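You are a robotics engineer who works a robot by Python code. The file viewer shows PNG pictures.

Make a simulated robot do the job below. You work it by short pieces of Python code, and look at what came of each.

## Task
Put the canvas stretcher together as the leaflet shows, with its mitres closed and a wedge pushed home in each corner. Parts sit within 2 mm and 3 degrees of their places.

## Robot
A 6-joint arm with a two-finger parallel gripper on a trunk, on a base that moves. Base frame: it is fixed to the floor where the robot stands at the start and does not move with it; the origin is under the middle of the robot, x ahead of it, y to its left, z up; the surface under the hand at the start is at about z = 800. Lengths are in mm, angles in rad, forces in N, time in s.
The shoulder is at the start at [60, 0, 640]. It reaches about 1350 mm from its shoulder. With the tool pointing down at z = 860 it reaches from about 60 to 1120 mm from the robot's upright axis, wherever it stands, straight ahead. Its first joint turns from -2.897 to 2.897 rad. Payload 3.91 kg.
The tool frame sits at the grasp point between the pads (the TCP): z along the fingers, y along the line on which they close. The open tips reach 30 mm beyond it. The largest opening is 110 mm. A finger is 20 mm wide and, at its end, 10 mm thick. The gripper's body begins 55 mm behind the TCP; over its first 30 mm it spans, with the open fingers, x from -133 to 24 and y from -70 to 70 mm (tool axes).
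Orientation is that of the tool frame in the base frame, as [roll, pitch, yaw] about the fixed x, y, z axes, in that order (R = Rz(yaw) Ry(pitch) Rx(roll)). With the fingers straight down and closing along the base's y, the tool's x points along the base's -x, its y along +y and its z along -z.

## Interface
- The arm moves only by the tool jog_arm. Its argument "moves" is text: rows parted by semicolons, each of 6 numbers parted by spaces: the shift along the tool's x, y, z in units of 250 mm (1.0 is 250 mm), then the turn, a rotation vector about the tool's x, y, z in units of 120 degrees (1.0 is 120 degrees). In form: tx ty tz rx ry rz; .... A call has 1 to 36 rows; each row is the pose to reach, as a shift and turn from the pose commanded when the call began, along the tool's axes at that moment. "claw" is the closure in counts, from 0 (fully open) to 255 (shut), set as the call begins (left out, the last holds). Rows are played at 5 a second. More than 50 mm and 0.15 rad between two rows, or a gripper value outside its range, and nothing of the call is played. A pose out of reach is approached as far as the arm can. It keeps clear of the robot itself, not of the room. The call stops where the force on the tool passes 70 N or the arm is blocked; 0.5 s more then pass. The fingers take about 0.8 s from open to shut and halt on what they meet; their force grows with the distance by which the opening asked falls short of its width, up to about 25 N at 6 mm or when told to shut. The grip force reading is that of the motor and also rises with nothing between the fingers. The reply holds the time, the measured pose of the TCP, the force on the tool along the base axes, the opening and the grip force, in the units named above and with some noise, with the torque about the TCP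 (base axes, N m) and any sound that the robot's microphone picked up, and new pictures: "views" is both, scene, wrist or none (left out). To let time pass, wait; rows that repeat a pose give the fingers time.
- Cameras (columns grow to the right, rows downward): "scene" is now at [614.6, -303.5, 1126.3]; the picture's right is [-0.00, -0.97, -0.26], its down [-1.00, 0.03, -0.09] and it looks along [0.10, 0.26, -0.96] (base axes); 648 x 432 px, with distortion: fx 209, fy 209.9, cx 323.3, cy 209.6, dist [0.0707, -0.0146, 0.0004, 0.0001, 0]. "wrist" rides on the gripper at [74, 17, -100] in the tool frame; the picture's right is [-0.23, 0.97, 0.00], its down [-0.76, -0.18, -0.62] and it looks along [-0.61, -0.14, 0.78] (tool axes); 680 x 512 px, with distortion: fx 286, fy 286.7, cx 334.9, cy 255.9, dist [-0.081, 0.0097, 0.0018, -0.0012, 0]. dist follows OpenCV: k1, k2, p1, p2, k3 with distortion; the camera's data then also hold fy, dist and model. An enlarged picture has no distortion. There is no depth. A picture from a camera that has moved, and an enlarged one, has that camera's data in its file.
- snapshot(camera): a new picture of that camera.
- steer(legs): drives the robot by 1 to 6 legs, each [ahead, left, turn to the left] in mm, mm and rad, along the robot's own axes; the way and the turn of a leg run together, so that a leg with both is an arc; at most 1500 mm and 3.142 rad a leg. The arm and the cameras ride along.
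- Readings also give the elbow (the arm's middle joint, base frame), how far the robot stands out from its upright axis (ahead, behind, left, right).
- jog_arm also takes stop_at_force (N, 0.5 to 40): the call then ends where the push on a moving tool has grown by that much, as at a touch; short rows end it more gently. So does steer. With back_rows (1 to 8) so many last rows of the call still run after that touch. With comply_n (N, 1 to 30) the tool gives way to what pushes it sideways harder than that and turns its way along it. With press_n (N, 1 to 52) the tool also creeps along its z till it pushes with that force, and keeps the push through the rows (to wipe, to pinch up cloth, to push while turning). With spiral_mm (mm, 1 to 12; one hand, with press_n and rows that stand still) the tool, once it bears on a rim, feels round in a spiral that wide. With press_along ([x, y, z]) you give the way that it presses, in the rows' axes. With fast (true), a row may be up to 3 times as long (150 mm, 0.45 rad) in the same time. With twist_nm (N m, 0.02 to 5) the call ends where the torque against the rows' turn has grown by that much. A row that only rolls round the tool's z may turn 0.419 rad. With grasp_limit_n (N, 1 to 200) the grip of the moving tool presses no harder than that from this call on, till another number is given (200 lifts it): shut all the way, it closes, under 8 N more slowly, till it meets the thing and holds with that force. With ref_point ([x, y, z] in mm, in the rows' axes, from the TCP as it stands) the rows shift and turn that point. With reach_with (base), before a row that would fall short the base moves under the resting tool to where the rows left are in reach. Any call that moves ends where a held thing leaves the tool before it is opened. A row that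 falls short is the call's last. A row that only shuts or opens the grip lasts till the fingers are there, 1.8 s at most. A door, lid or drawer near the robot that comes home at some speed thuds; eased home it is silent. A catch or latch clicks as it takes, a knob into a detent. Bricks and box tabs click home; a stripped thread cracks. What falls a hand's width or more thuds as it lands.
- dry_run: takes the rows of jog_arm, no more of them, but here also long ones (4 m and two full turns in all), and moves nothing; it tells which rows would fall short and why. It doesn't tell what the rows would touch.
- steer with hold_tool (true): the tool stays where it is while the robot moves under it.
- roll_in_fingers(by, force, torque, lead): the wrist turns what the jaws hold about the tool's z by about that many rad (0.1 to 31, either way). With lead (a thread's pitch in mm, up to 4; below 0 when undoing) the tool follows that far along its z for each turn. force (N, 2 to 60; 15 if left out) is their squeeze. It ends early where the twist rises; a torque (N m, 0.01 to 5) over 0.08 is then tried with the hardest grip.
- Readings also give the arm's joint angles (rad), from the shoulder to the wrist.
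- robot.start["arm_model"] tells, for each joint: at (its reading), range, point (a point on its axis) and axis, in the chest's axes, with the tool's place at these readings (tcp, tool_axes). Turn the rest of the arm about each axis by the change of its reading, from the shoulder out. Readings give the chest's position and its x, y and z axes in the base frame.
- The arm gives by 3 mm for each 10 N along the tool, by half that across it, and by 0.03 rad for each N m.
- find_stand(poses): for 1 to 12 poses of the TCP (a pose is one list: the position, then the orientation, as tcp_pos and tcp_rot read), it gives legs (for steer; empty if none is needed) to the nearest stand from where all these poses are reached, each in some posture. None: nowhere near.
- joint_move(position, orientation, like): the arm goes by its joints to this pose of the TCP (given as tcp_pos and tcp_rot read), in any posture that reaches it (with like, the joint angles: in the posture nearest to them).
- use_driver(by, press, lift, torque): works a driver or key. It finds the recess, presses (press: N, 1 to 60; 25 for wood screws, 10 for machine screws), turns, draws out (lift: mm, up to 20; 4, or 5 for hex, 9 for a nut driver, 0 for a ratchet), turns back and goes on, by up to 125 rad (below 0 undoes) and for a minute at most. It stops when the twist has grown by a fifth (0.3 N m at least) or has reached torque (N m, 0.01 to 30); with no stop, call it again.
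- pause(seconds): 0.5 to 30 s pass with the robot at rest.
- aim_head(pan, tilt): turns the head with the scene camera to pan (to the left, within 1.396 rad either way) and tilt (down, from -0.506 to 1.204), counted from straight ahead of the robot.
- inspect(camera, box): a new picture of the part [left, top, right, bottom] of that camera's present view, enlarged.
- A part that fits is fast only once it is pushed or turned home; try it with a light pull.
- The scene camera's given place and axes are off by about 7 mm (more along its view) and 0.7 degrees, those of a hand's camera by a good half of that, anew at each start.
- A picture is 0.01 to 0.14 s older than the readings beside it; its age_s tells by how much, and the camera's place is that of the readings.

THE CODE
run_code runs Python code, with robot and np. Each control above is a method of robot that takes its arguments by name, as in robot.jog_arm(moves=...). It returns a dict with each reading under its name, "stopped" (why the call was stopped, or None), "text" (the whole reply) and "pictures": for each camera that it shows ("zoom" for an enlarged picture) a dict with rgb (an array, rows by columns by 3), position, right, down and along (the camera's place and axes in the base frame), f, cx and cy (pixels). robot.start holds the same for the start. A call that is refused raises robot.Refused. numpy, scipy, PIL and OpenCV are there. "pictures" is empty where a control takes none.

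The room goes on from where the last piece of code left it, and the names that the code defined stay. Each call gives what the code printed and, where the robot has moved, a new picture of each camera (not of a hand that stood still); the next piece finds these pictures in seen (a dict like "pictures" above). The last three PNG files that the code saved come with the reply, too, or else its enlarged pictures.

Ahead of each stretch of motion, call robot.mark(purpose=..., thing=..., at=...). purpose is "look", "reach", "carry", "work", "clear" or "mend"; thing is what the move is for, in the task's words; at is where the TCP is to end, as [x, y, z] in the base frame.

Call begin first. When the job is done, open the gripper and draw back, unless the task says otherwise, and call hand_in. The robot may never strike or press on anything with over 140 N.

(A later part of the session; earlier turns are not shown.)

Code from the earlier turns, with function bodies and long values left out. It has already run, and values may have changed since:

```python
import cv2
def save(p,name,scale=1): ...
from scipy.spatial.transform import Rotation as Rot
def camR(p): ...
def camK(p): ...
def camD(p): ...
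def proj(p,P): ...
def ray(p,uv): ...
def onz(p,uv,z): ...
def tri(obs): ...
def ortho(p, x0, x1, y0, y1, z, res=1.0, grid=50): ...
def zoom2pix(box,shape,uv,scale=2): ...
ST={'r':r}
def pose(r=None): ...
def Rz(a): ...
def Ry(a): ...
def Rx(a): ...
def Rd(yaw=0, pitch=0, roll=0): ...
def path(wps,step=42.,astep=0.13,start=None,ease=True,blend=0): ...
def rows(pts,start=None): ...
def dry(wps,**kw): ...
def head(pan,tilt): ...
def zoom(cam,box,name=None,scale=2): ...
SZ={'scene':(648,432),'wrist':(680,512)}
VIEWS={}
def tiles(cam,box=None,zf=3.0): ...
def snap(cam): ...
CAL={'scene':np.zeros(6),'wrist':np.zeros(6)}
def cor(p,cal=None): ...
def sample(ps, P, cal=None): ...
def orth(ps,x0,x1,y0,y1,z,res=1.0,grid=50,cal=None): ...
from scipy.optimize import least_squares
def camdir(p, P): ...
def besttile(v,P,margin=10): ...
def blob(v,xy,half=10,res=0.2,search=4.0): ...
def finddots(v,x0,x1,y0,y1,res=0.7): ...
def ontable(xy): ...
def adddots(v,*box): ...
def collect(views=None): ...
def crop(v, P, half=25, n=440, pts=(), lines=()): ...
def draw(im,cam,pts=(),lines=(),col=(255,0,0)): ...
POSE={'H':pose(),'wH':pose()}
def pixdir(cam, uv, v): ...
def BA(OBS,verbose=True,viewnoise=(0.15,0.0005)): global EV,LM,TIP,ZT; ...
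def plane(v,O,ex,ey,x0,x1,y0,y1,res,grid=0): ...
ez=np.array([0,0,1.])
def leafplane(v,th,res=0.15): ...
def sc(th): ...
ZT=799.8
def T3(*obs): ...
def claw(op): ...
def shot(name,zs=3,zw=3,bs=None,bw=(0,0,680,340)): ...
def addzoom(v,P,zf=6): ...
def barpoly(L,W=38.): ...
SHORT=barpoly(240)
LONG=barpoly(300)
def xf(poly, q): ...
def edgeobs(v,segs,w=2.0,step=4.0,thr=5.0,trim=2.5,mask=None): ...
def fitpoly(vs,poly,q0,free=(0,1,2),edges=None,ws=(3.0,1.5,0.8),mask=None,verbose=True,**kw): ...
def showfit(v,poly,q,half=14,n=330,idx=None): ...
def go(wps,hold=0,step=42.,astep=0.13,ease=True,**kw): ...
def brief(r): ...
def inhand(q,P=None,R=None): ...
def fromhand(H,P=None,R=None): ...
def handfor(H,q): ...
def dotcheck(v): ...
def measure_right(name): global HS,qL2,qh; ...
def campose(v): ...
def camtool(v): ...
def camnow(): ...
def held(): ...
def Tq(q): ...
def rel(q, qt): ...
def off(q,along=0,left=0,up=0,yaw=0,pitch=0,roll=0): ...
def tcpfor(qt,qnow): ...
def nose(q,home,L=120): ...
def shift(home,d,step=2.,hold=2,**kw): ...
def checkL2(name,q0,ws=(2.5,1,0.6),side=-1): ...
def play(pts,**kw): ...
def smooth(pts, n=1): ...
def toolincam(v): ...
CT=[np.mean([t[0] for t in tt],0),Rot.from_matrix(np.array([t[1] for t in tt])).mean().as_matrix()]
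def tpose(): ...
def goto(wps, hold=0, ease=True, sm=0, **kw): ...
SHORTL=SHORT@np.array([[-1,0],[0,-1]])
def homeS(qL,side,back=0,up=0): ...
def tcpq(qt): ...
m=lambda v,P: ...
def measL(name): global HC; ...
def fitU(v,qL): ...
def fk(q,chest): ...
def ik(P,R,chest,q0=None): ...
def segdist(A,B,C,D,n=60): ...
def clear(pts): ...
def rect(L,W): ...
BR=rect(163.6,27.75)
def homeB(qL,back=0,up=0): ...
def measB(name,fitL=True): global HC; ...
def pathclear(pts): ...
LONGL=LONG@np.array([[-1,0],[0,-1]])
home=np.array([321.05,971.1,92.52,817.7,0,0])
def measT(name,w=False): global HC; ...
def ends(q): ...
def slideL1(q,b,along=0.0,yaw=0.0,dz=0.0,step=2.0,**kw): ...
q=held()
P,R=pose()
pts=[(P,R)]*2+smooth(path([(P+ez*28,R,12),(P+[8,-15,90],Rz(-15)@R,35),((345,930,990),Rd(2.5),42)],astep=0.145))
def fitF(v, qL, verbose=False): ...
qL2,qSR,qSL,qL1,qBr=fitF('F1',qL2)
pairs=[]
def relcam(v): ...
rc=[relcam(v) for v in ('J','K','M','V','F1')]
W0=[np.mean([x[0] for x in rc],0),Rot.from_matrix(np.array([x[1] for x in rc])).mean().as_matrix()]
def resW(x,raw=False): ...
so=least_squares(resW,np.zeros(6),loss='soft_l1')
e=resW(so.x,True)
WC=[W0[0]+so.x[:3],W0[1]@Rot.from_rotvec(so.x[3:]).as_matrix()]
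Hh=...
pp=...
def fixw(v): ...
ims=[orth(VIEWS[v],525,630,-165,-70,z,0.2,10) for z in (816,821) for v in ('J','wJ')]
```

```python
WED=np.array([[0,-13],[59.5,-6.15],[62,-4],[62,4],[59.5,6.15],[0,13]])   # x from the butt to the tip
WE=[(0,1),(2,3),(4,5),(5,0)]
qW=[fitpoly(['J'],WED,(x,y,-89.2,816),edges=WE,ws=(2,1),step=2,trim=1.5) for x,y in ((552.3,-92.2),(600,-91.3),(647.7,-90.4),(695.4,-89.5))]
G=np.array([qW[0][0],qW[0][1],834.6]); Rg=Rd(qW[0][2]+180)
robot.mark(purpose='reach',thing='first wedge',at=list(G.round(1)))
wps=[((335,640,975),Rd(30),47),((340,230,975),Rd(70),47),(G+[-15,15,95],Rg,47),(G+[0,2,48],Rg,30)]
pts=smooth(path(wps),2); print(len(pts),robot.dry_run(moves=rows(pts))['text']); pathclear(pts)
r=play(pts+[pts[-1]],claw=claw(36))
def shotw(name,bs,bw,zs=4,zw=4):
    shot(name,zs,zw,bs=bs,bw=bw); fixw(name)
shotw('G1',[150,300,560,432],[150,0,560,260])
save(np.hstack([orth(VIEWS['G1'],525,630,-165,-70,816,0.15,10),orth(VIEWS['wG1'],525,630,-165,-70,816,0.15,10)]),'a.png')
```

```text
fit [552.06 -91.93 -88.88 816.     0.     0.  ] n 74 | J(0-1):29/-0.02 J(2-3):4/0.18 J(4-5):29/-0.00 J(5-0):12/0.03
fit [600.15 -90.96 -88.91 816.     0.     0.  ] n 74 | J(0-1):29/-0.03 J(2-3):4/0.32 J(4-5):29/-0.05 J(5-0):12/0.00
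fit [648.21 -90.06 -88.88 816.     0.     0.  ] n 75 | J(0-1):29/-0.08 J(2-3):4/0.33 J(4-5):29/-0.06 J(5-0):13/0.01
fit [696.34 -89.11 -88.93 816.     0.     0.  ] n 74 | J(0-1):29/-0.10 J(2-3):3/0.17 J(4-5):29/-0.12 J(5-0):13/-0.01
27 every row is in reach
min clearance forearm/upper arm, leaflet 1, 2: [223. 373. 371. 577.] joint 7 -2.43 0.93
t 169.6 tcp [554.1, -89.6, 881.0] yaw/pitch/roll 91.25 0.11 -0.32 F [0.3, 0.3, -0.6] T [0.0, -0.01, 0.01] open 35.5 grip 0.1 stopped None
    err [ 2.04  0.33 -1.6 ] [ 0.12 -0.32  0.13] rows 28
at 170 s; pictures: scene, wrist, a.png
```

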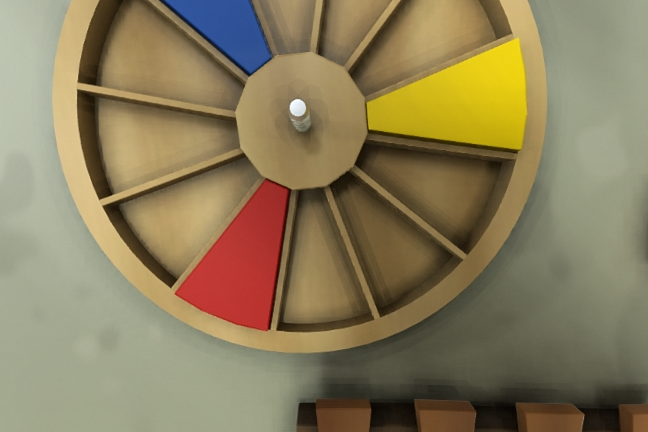

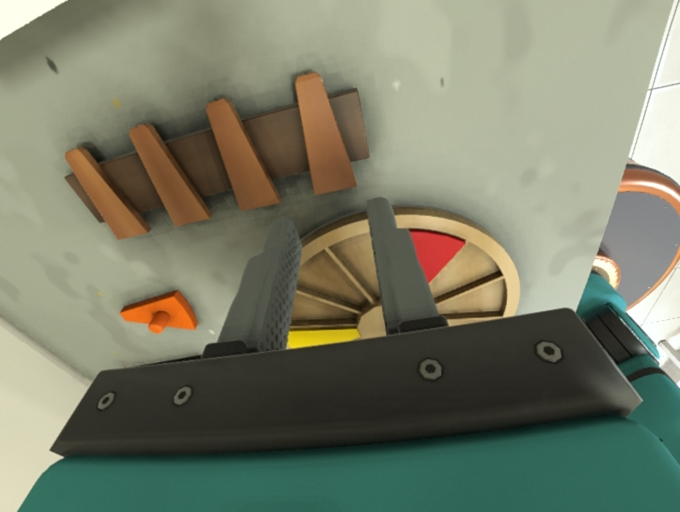

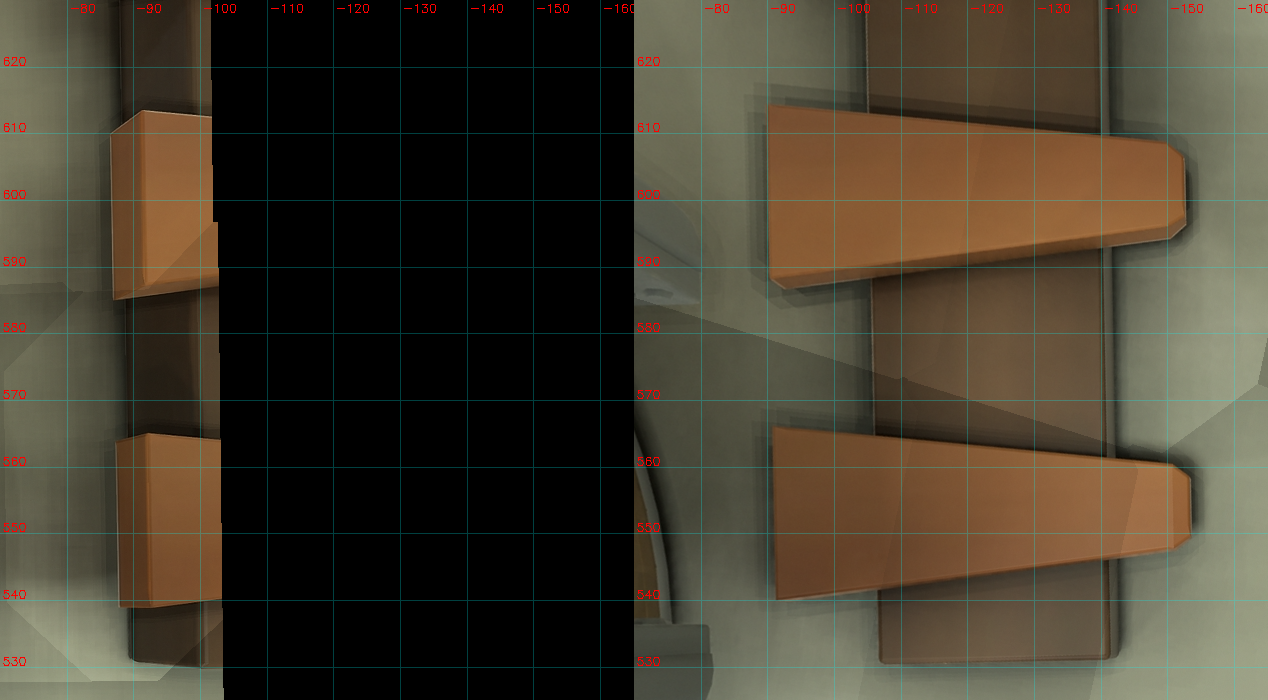

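```python
addzoom('G1',np.array([552,-98,810.]),6); addzoom('G1',np.array([585,-98,810.]),6)
print(campose('G1')[0].round(1),tpose()[0].round(2))
a=orth(VIEWS['G1'],520,620,-125,-95,ZT,0.1,5)
save(np.rot90(a,1).copy(),'a.png',1.3)
d=np.array([np.cos(np.radians(1.11)),np.sin(np.radians(1.11)),0])
ims=[plane('G1',(552.06,y0,ZT),d,(0,0,1),-30,65,-3,20,0.07,2) for y0 in (-105.2,-91.93)]
ims=[np.clip(255*(im/255.)**0.6,0,255).astype(np.uint8) for im in ims]
save(np.vstack(ims),'b.png')
```

```text
[540.8   7.1 914. ] [554.95 -89.46 881.31]
at 170 s; pictures: a.png, b.png
```

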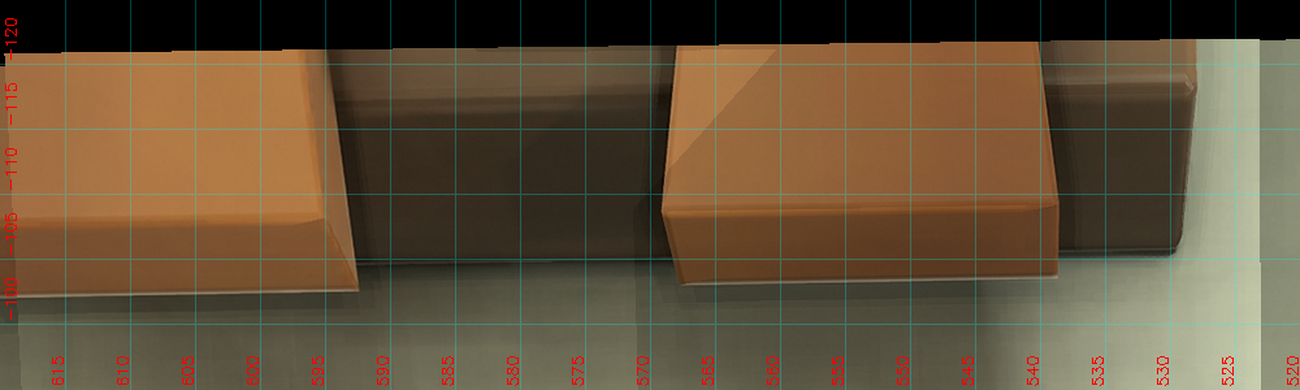

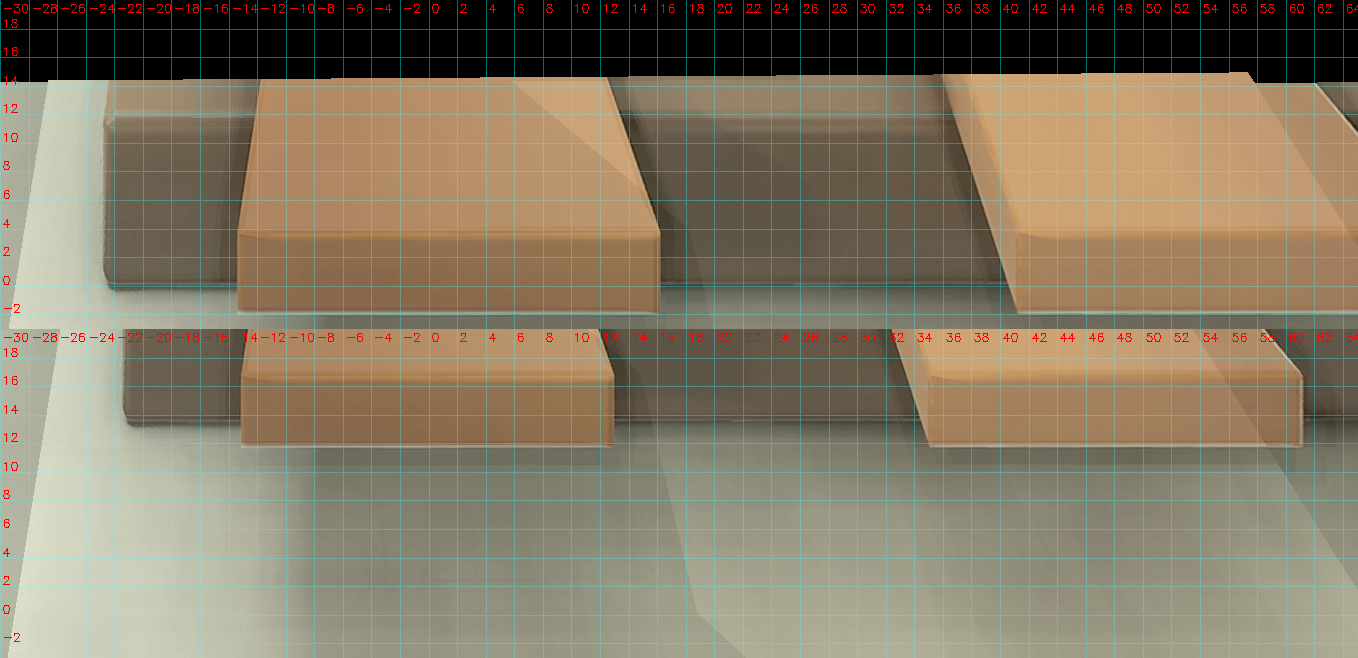

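```python
qW=[fitpoly(['J'],WED,np.r_[q[:3],816.7],edges=WE,ws=(1,),step=2,trim=1.5,verbose=False) for q in qW]
def pickwedge(i,name):
    global HWg
    G=xf([[0.3,0]],qW[i])[0]; G[2]=837.3; Rg=Rd(qW[i][2]+180)
    r=goto([(G+ez*10,Rg,14),(G,Rg,5)],hold=2)
    return G,Rg
G,Rg=pickwedge(0,'G2')
VIEWS['wG2']=[snap('wrist')]; VIEWS['G2']=VIEWS['now']; fixw('G2')
save(orth(VIEWS['wG2'],510,600,-165,-60,816.7,0.12,10),'a.png')
```

```text
t 171.4 tcp [551.3, -90.9, 837.1] yaw/pitch/roll 91.13 0.11 0.32 F [0.8, 0.3, -0.2] T [-0.01, 0.0, -0.02] open 35.5 grip 0.0 stopped None
    ['mean force: [-0.65, 0.05, 0.01]']
    true [552.55 -91.13 837.18] err [ 0.35  1.06 -0.12] [0.08 0.13 0.1 ] rows 9
at 171 s; pictures: scene, wrist, a.png
```

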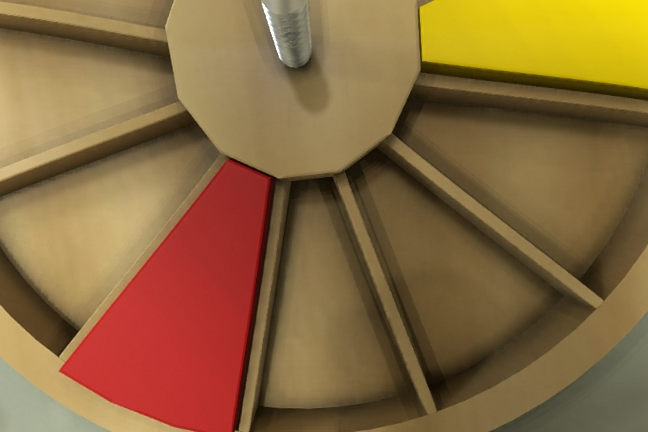

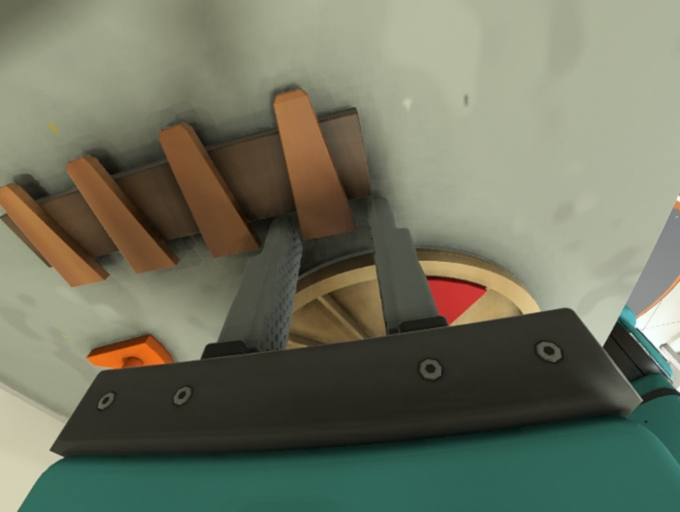

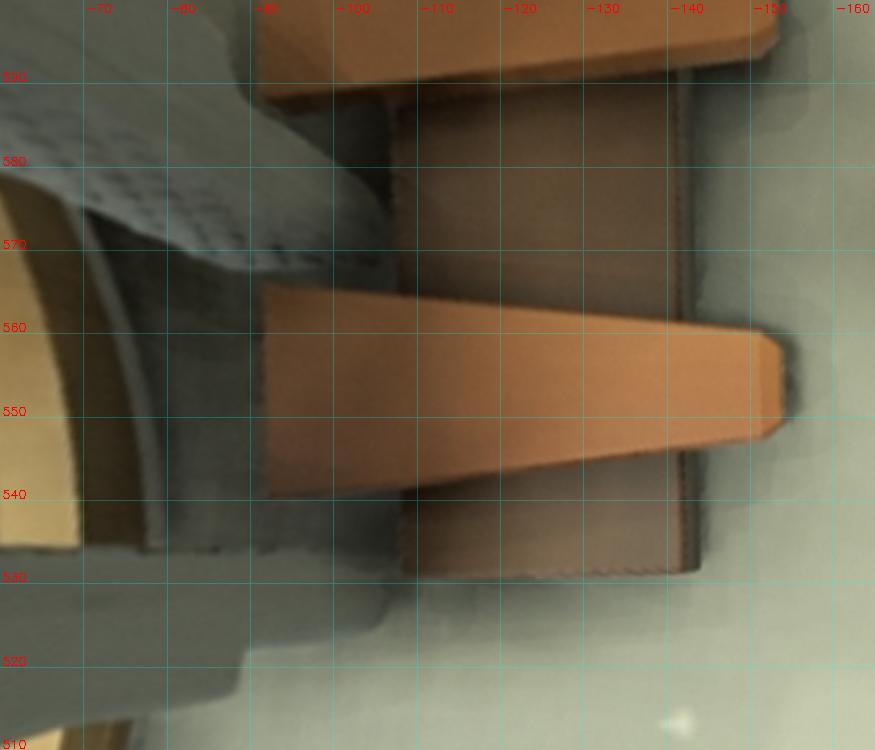

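```python
P,R=pose(); r=play([(P,R)]*6,claw=255,grasp_limit_n=15)
WE2=[(0,1),(4,5),(5,0),(2,3)]
def measW(name,q0,free=(0,1,2),ws=(2.5,1.0,0.5),edges=WE2,box=(230,60,400,260),verbose=True):
    VIEWS[name]=[snap('scene')]; POSE[name]=pose(); VIEWS['w'+name]=[snap('wrist')]+tiles('wrist',list(box),5); fixw(name)
    return fitpoly(['w'+name],WED,q0,free=free,edges=edges,ws=ws,step=1.5,trim=1.0,thr=3.0,verbose=verbose)
qh=measW('G3',qW[0]); fitpoly(['wG3'],WED,qh,free=(0,1,2,3),edges=[(0,1),(4,5),(5,0)],ws=(0.5,),step=1.5,trim=1,thr=3)
print(tpose()[0].round(2))
im,c=crop('wG3',xf([[31,0]],qh)[0],38,900,xf(WED,qh)); save(im,'a.png')
```

```text
t 173.4 tcp [551.6, -91.3, 836.6] yaw/pitch/roll 91.13 0.17 0.38 F [-0.4, 0.7, 0.2] T [0.04, -0.01, -0.01] open 24.8 grip 13.2 stopped None
    ['mean force: [0.13, 0.05, 0.19]']
    err [ 0.3 -0.4 -0.5] [0.06 0.06 0.  ] rows 6
fit [552.16 -92.75 -86.92 816.7    0.     0.  ] n 96 | wG3(0-1):37/-0.05 wG3(4-5):38/-0.01 wG3(5-0):16/-0.11 wG3(2-3):5/-0.14
fit [552.06 -93.03 -87.   817.28   0.     0.  ] n 91 | wG3(0-1):37/0.02 wG3(4-5):38/-0.00 wG3(5-0):16/-0.03
[552.89 -91.57 836.56]
at 173 s; pictures: scene, wrist, a.png
```

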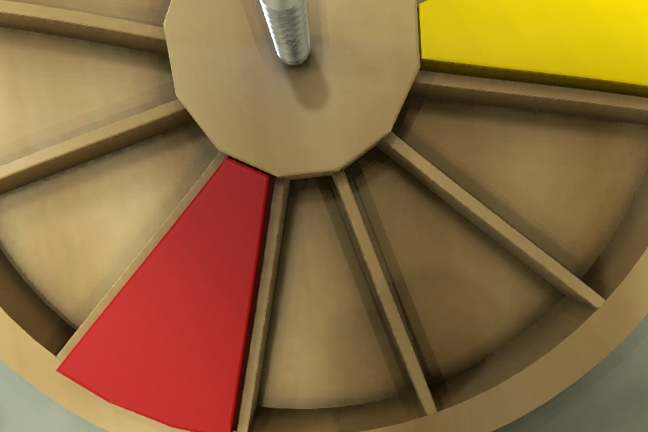

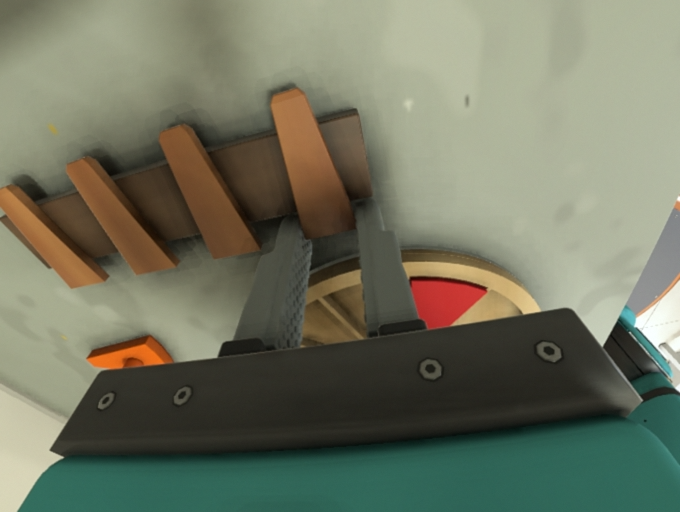

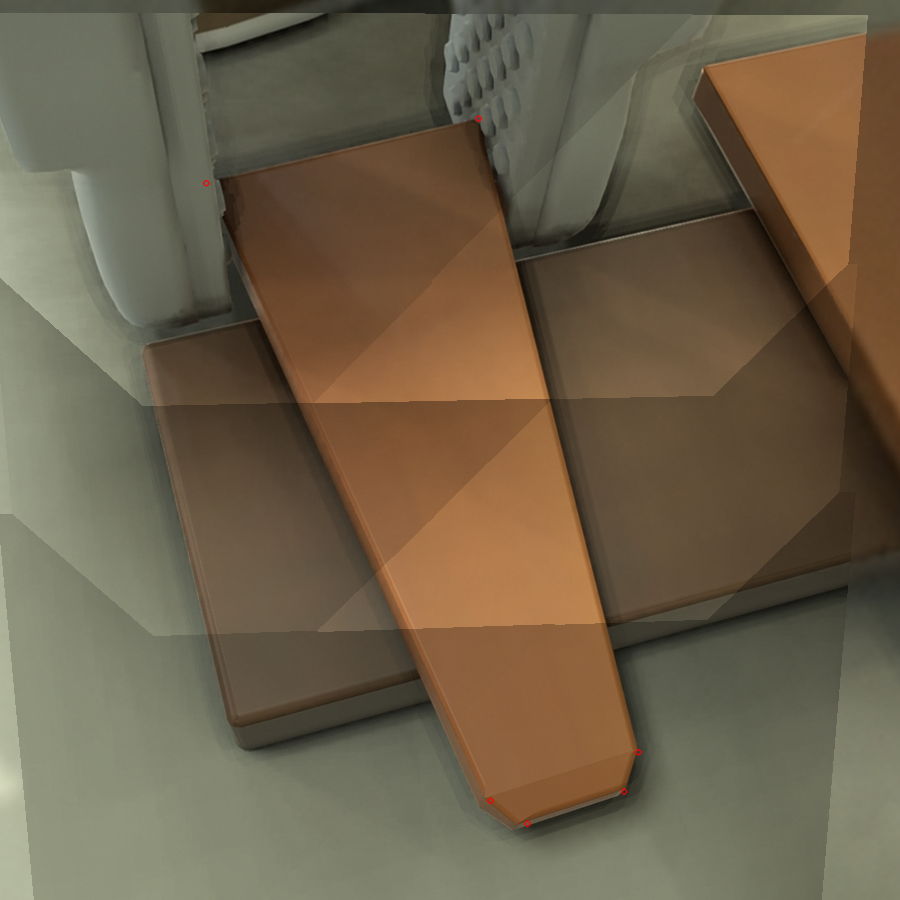

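```python
Ptool,Rtool=tpose(); Pc,Rc=campose('now'); Pw,Rw=Pc+Rc@WC[0],Rc@WC[1]; tcp_before=pose()
CT0=[CT[0].copy(),CT[1].copy()]; WC0=[WC[0].copy(),WC[1].copy()]
robot.mark(purpose='look',thing='first wedge',at=list(Ptool.round(1)))
head(-0.11,0.45); print('hand moved',pose()[0]-tcp_before[0])
Pc,Rc=camnow(); CT=[Rc.T@(Ptool-Pc),Rc.T@Rtool]; WC=[Rc.T@(Pw-Pc),Rc.T@Rw]
print('camera in tool',(Rtool.T@(Pc-Ptool)).round(1))
VIEWS['G4']=VIEWS['now']+tiles('scene',[230,230,450,432],4); POSE['G4']=pose()
im,c=crop('G4',xf([[25,0]],qh)[0],30,900,list(xf(WED,qh))+list(xf(WED,qh)[[0,5]]-5*ez)); save(im,'a.png')
```

```text
[-0.112, 0.45] []
hand moved [0. 0. 0.]
camera in tool [-58.2   1.4 -35.2]
at 175 s; pictures: scene, wrist, a.png
```

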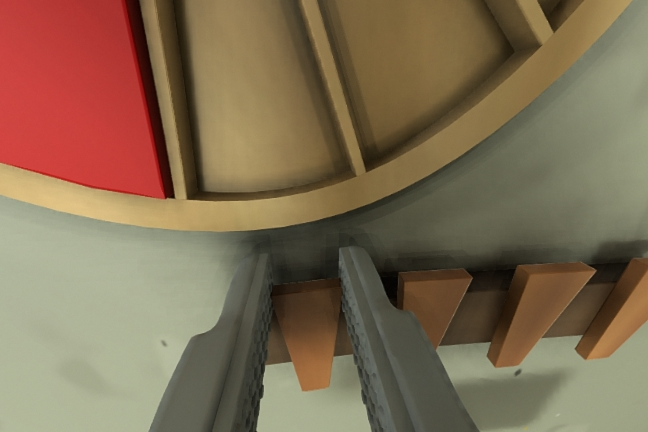

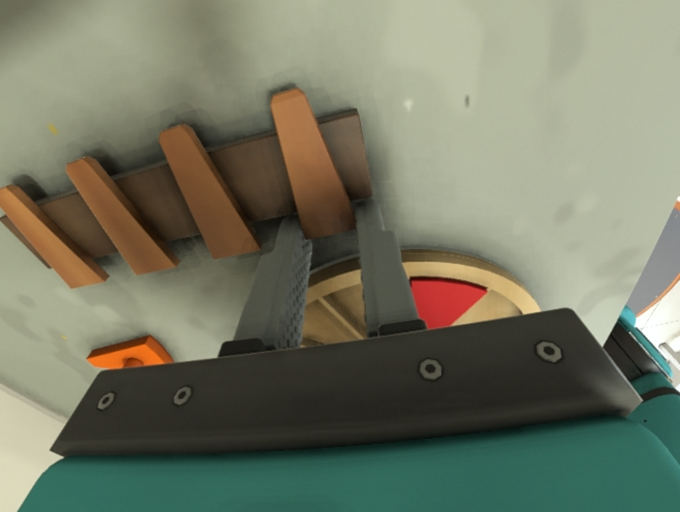

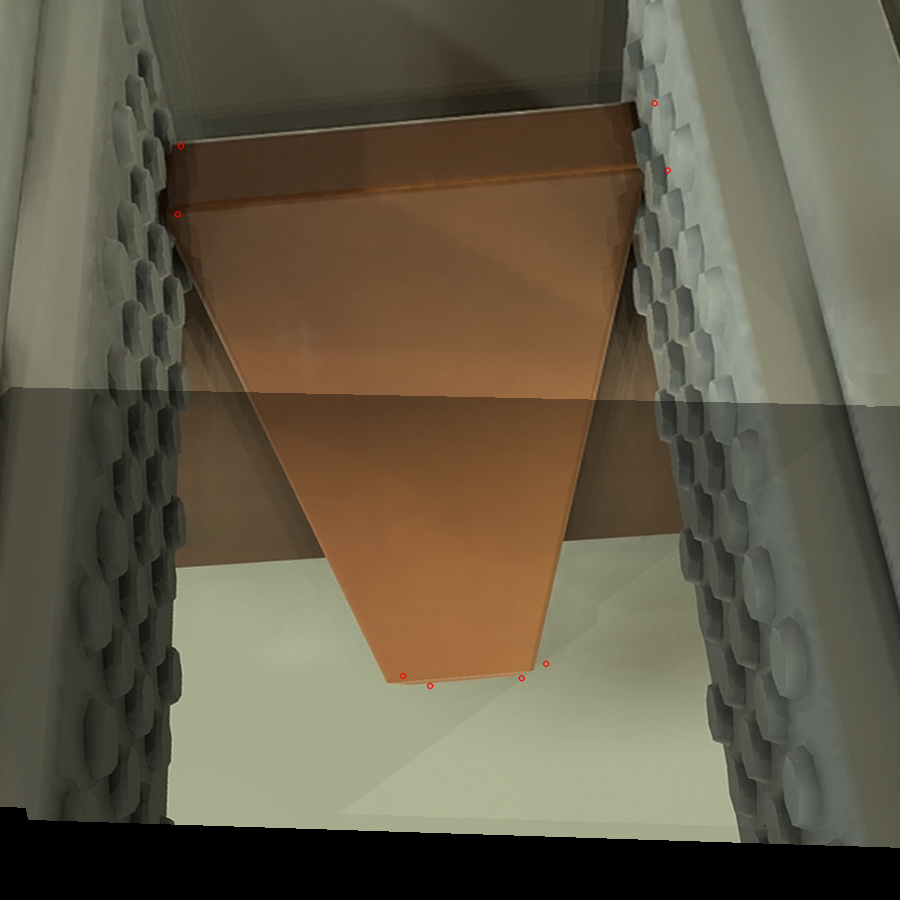

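```python
VIEWS['G4']+=tiles('scene',[380,230,648,400],4)
VIEWS['wG4']=[snap('wrist')]+tiles('wrist',[0,60,420,320],5); fixw('G4')
WED=np.array([[0,-13],[59.7,-6.1],[62,-4],[62,4],[59.7,6.1],[0,13]])
WS=[(0,1),(4,5),(5,0)]
qa=[]; qb=[]
for i in range(4):
    q0=qh if i==0 else qW[i]
    a=fitpoly(['G4'],WED,q0,edges=WS,ws=(2,1,0.5),step=1.5,trim=2,thr=3,verbose=(i<2)) if i<3 else None
    b=fitpoly(['wG4'],WED,q0,edges=WS,ws=(2,1,0.5),step=1.5,trim=2,thr=3,verbose=(i<2))
    qa.append(a); qb.append(b); print(i,'wrist-J',rel(b,qW[i])[[0,1,3]],'scene-J',None if a is None else rel(a,qW[i])[[0,1,3]])
```

```text
fit [551.08 -92.8  -86.82 816.7    0.     0.  ] n 90 | G4(0-1):33/-0.20 G4(4-5):40/-0.03 G4(5-0):17/-0.03
fit [552.13 -92.69 -86.87 816.7    0.     0.  ] n 93 | wG4(0-1):38/-0.08 wG4(4-5):38/-0.02 wG4(5-0):17/-0.06
0 wrist-J [ 0.79 -0.08  2.03] scene-J [ 0.89 -1.14  2.08]
fit [599.8  -90.85 -88.74 816.7    0.     0.  ] n 56 | G4(0-1):10/-0.01 G4(4-5):29/-0.01 G4(5-0):17/-0.06
fit [601.06 -90.76 -89.36 816.7    0.     0.  ] n 97 | wG4(0-1):40/-0.06 wG4(4-5):40/-0.23 wG4(5-0):17/-0.05
1 wrist-J [-0.17  0.92 -0.45] scene-J [-0.1  -0.34  0.18]
2 wrist-J [-0.12  1.01  0.22] scene-J [ 0.15 -0.28 -0.17]
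3 wrist-J [-0.15  1.25 -0.01] scene-J None
at 175 s; pictures: 901_zoom.png, 902_zoom.png, 903_zoom.png
```

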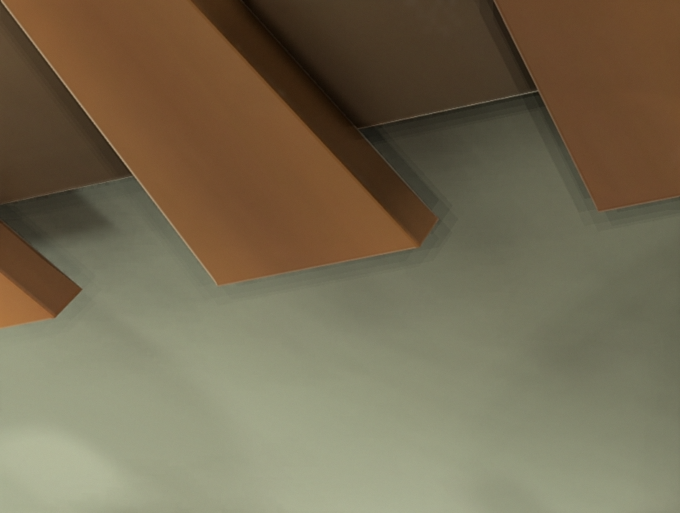

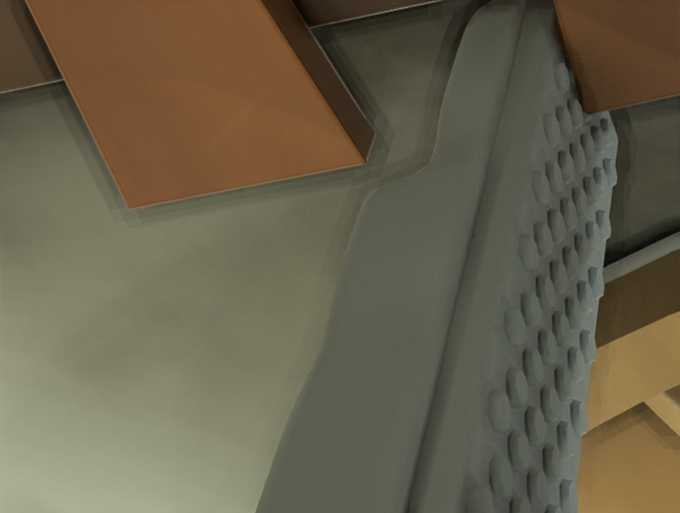

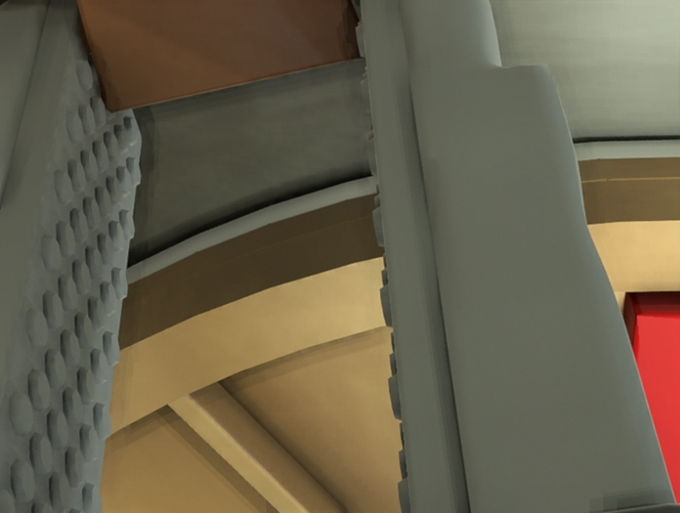

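```python
Pc,Rc=campose('G4'); WC[0]=WC[0]+Rc.T@np.array([-1.15,0,0]); CT[0]=CT[0]+Rc.T@np.array([-1.3,0,0]); fixw('G4')
qh=fitpoly(['G4','wG4'],WED,qa[0],edges=WS,free=(0,1,2,3,4),ws=(0.8,0.5),step=1.5,trim=2,thr=3)
q1=fitpoly(['G4','wG4'],WED,qW[1],edges=WS,free=(0,1,2,3,4),ws=(0.8,0.5),step=1.5,trim=2,thr=3)
HC=inhand(qh,*campose('G4'))
def corners(qL,qSR,qSL,qF):
    # inner corners and the wedges' home poses (butt centre, top face)
    def line(q,y): V=xf([[0,y],[100,y]],q); return V[0,:2],V[1,:2]-V[0,:2]
    def meet(a,b): t=np.linalg.solve(np.c_[a[1],-b[1]],b[0]-a[0]); return a[0]+t[0]*a[1]
    back,front,right,left=line(qL,19),line(qF,-19),line(qSR,19),line(qSL,-19); y0=np.mean([qL[2]-90,qF[2]-90,qSR[2],qSL[2]]); out={}
    for k,a,b,ang in (('FL',front,left,135),('FR',front,right,-135),('BL',back,left,45),('BR',back,right,-45)):
        c=meet(a,b); t=np.radians(y0+ang); out[k]=np.array([c[0]-40*np.cos(t),c[1]-40*np.sin(t),y0+ang,ZT+11.5,0,0])
    return out
HOME=corners(qL2,qSR,qSL,qL1)
ch=np.array(ST['r']['chest position'])
for k,h in HOME.items():
    Pt,Rt=tcpq(h); y=(h[2]+180+90)%360-90
    q_,p_,e=ik(Pt,Rt,ch,[-1,0,0,2,0,1.1,np.radians(55-y)]); print(k,h.round(1),Pt.round(1),'hand yaw %.1f'%y,'joint 7 %.3f'%q_[6],round(e,2))
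```

```text
fit [551.07 -92.71 -87.1  816.73   0.77   0.  ] n 189 | G4(0-1):39/0.03 G4(4-5):40/-0.05 G4(5-0):17/0.02 wG4(0-1):38/-0.14 wG4(4-5):38/0.04 wG4(5-0):17/-0.09
fit [599.73 -90.77 -88.78 816.82  -0.01   0.  ] n 153 | G4(0-1):10/-0.01 G4(4-5):29/0.03 G4(5-0):17/-0.08 wG4(0-1):40/-0.22 wG4(4-5):40/-0.08 wG4(5-0):17/-0.04
FL [ 365.4 1056.2  137.2  811.2    0.     0. ] [ 365.6 1055.2  831. ] hand yaw -42.8 joint 7 1.903 0.0
FR [ 371.9  888.6 -132.8  811.2    0.     0. ] [372.9 888.9 831. ] hand yaw 47.2 joint 7 0.167 0.0
BL [ 472.2 1059.9   47.2  811.2    0.     0. ] [ 471.2 1059.7  831. ] hand yaw 227.2 joint 7 -2.949 0.0
BR [479.3 892.5 -42.8 811.2   0.    0. ] [479.1 893.5 831. ] hand yaw 137.2 joint 7 -1.557 0.0
at 175 s; pictures: none, as the robot has not moved
```

```python
def carrywedge(k):
    global home
    home=HOME[k]; Pt,Rt=tcpq(off(home,-33,0,24)); P,R=tpose()
    y=(home[2]+180+90)%360-90; y0=91
    robot.mark(purpose='carry',thing='wedge to the %s corner'%dict(FL='front left',FR='front right',BL='back left',BR='back right')[k],at=list(tcpq(off(home,-28,0,0))[0].round(1)))
    ya=y0+(y-y0)*0.15; yb=y0+(y-y0)*0.55
    wps=[(P+[0,2,25],R,13),(P+[-40,45,100],R,47),((340,230,965),Rd(ya),47),((335,660,965),Rd(yb),47),(Pt+[-15,-25,60],Rt,47),(Pt,Rt,30)]
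    pts=smooth(path(wps,start=(P,R)),2); print(len(pts),robot.dry_run(moves=rows(pts,(P,R)))['text']); pathclear(pts)
    return goto(wps,sm=2)
def measWedge(name,verbose=False,ws=(1.5,0.8,0.5),mask=None,free=(0,1,2,3,4)):
    global HC
    VIEWS[name]=[snap('scene')]+tiles('scene',[230,230,400,432],4); POSE[name]=pose()
    VIEWS['w'+name]=[snap('wrist')]+tiles('wrist',[215,10,400,250],5); fixw(name)
    q0=fromhand(HC,*campose(name))
    q=fitpoly([name,'w'+name],WED,q0,edges=WS,free=free,ws=ws,step=1.5,trim=2,thr=3,verbose=verbose,mask=mask)
    print('slip',rel(q,q0)); HC=inhand(q,*campose(name)); print('rel',rel(q,home),'tip',nose(q,home,60)); return q
r=carrywedge('FR')
q=measWedge('C1',True)
```

```text
29 every row is in reach
min clearance forearm/upper arm, leaflet 1, 2: [223. 367. 291. 571.] joint 7 -2.43 0.16
t 181.9 tcp [397.4, 914.5, 852.2] yaw/pitch/roll 45.30 0.63 -0.03 F [0.1, -1.1, -0.4] T [-0.02, -0.01, 0.01] open 24.8 grip 13.6 stopped None
    true [396.62 915.09 852.72] err [ 1.28  2.02 -2.31] [-0.5  -0.01 -0.19] rows 29
fit [ 396.18  914.34 -133.48  832.88   -0.69    0.34] n 176 | C1(0-1):39/0.01 C1(4-5):35/-0.27 C1(5-0):17/-0.00 wC1(0-1):37/-0.11 wC1(4-5):31/0.19 wC1(5-0):17/0.00
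slip [-0.12  0.66 -0.   -0.48 -1.05 -0.  ]
rel [-35.35   0.34  21.69  -0.67  -0.69   0.34] tip [-35.35  -0.36  20.97]
at 182 s; pictures: scene, wrist, 918_zoom.png, 919_zoom.png, 920_zoom.png
```

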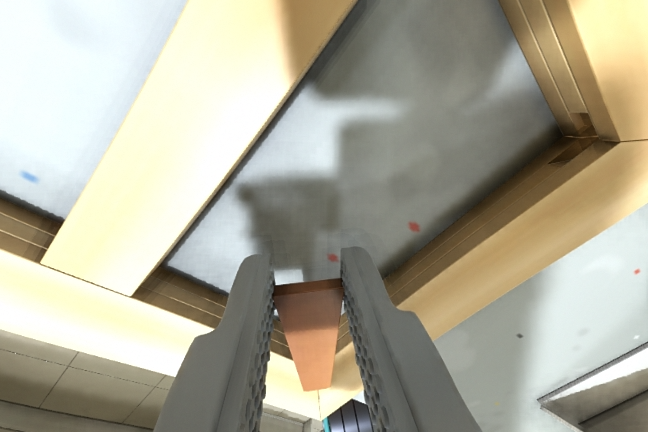

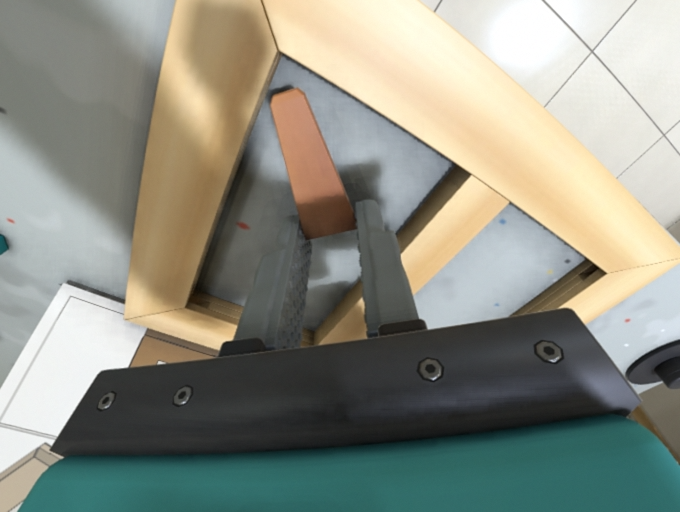

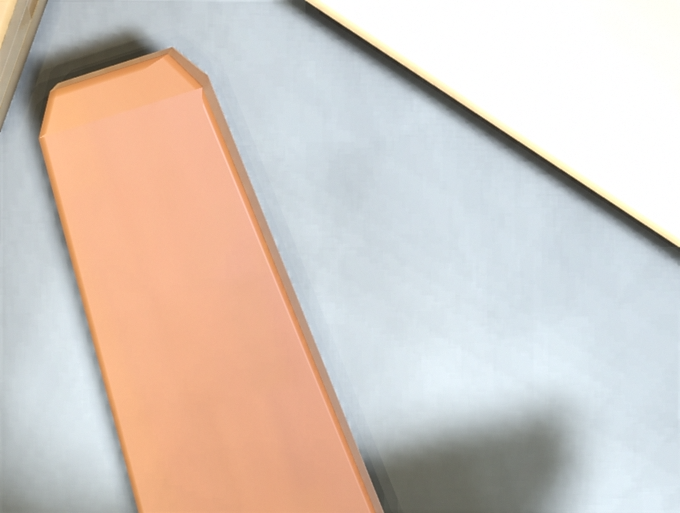

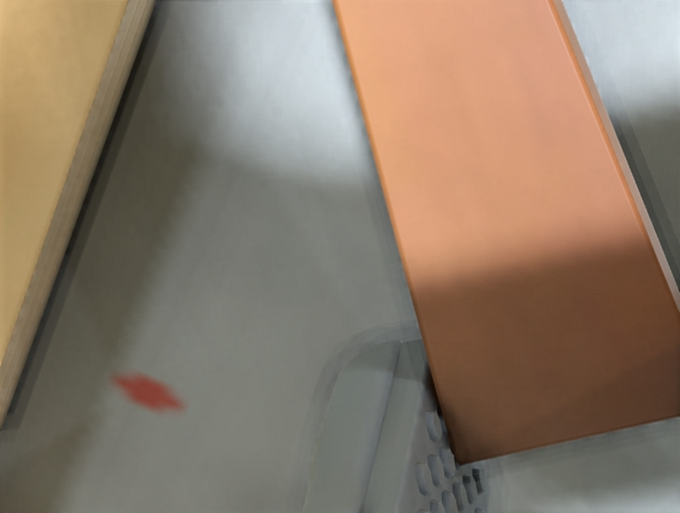

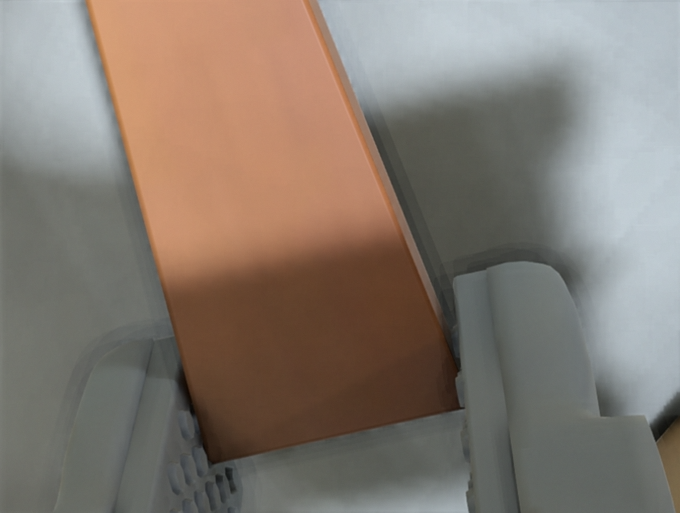

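```python
def fitpoly2(ve,poly,q0,free=(0,1,2),ws=(1.5,0.8,0.5),mask=None,verbose=True,prior=None,**kw):
    q=np.array(q0,float); free=list(free)
    for w in ws:
        V=xf(poly,q); ob=[o for v,edges in ve.items() for o in edgeobs(v,{e:(V[e[0]],V[e[1]]) for e in edges},w,mask=mask,**kw)]
        I=np.array([o[0] for o in ob]); O=np.array([o[1] for o in ob]); D=np.array([o[2] for o in ob]); S=np.array([o[3] for o in ob])
        cnt={}
        for o in ob: cnt[o[0],o[5]]=cnt.get((o[0],o[5]),0)+1
        Wt=np.array([np.sqrt(min(1,8/cnt[o[0],o[5]])) for o in ob])
        def res(x,wt=True):
            qq=q.copy(); qq[free]=x; V=xf(poly,qq); A=V[I[:,0]]; t=V[I[:,1]]-A; c=np.cross(t,D); c/=np.linalg.norm(c,axis=1,keepdims=True)
            e=np.einsum('ij,ij->i',O-A,c); return e/np.maximum(S,0.1)*Wt if wt else e
        so=least_squares(res,q[free],loss='soft_l1',f_scale=1.5); q[free]=so.x
    e=res(so.x,False)
    if verbose: print('fit',q.round(2),'|',' '.join('%s%s:%d/%.2f'%(v,ed,k.sum(),np.median(e[k])) for v,edges in ve.items() for ed in edges for k in [np.array([o[0]==ed and o[5]==v for o in ob])] if k.any()).replace(', ','-'))
    return q
def fitwedge(name,q0,free=(0,1,2,3,4),ws=(1.5,0.8,0.5),verbose=True,mask=None,tip=True):
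    return fitpoly2({name:WS+[(1,4)]*tip,'w'+name:WS+[(2,3)]*tip},WED,q0,free=free,ws=ws,step=1.2,trim=1.2,thr=3,verbose=verbose,mask=mask)
print('flat wedge on the rack'); fitwedge('G4',q1); fitwedge('G4',qW[2])
print('held, on the rack'); qg=fitwedge('G4',qh)
q=fitwedge('C1',q); print('slip',rel(q,fromhand(inhand(qg,*campose('G4')),*campose('C1')))); print('rel',rel(q,home),nose(q,home,60))
HC=inhand(q,*campose('C1'))
# the corner itself: top inner edges of both bars, in the wedge's home frame
CORN=np.array([[40-60*0.7071,60*0.7071],[40,0],[40-60*0.7071,-60*0.7071]])
def fitcorner(name,h,views=None,ws=(2,1,0.6),free=(0,1,2),verbose=True,mask=None):
    h2=h.copy(); h2[3]=ZT+18
    f=fitpoly2({v:[(0,1),(1,2)] for v in (views or ['w'+name])},CORN,h2,free=free,ws=ws,step=1.5,trim=1.5,thr=3,verbose=verbose,mask=mask); f[3]-=6.5; return f
hc=fitcorner('C1',home); print('corner vs plan',rel(hc,home))
save(np.hstack([crop('C1',xf([[50,0]],q)[0],22,640,list(xf(WED,q))+list(xf([[40,0,6.5]],hc)))[0],crop('wC1',xf([[65,0]],q)[0],22,640,list(xf(WED,q))+list(xf([[40,0,6.5]],hc)))[0]]),'a.png')
```

```text
flat wedge on the rack
fit [599.77 -90.88 -89.05 816.83   0.     0.  ] | G4(0-1):12/-0.00 G4(4-5):35/0.02 G4(5-0):21/-0.17 wG4(0-1):50/-0.12 wG4(4-5):50/-0.14 wG4(5-0):21/-0.11 wG4(2-3):6/-0.30
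fit [647.78 -90.   -88.67 816.86  -0.35   0.  ] | G4(0-1):50/-0.11 G4(4-5):50/0.08 G4(5-0):21/0.03 G4(1-4):10/-0.00 wG4(0-1):50/0.00 wG4(4-5):50/-0.20 wG4(5-0):21/0.03 wG4(2-3):6/0.02
held, on the rack
fit [551.06 -92.78 -87.09 816.75   0.39   0.  ] | G4(0-1):48/-0.04 G4(4-5):50/-0.11 G4(5-0):21/-0.04 G4(1-4):10/0.02 wG4(0-1):47/-0.12 wG4(4-5):49/0.01 wG4(5-0):20/-0.13 wG4(2-3):6/-0.15
fit [ 395.94  914.47 -133.07  832.9    -0.57    0.34] | C1(0-1):49/0.10 C1(4-5):50/-0.32 C1(5-0):21/-0.06 wC1(0-1):49/-0.09 wC1(4-5):48/0.25 wC1(5-0):21/-0.06 wC1(2-3):6/-0.10
slip [-0.12  0.39 -0.01 -0.08 -0.54 -0.  ]
rel [-35.28   0.07  21.71  -0.26  -0.57   0.34] [-35.28  -0.2   21.11]
fit [ 371.72  889.33 -132.65  817.69    0.      0.  ] | wC1(0-1):39/-0.02 wC1(1-2):39/-0.00
corner vs plan [-0.39 -0.61  0.    0.16 -0.    0.  ]
at 182 s; pictures: a.png
```

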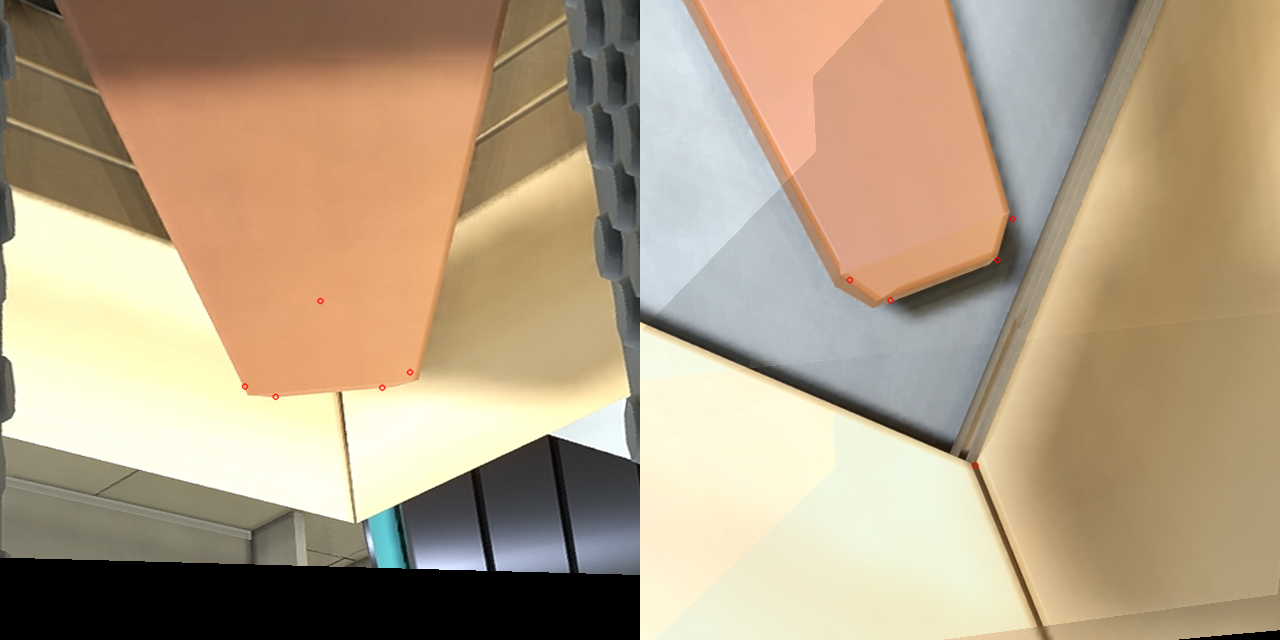

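```python
a=snap('scene'); b=snap('wrist')
from PIL import Image
Image.fromarray(a['rgb']).resize((1296,864)).save('s.png'); Image.fromarray(b['rgb']).resize((1360,1024)).save('w.png')
print(rel(held(),home), tpose()[0], pose()[0])
print(CORN)
```

```text
[-35.28   0.07  21.71  -0.26  -0.57   0.34] [396.62180583 915.0931607  852.71820651] [397.4 914.5 852.2]
[[ -2.426  42.426]
 [ 40.      0.   ]
 [ -2.426 -42.426]]
at 182 s; pictures: s.png, w.png
```

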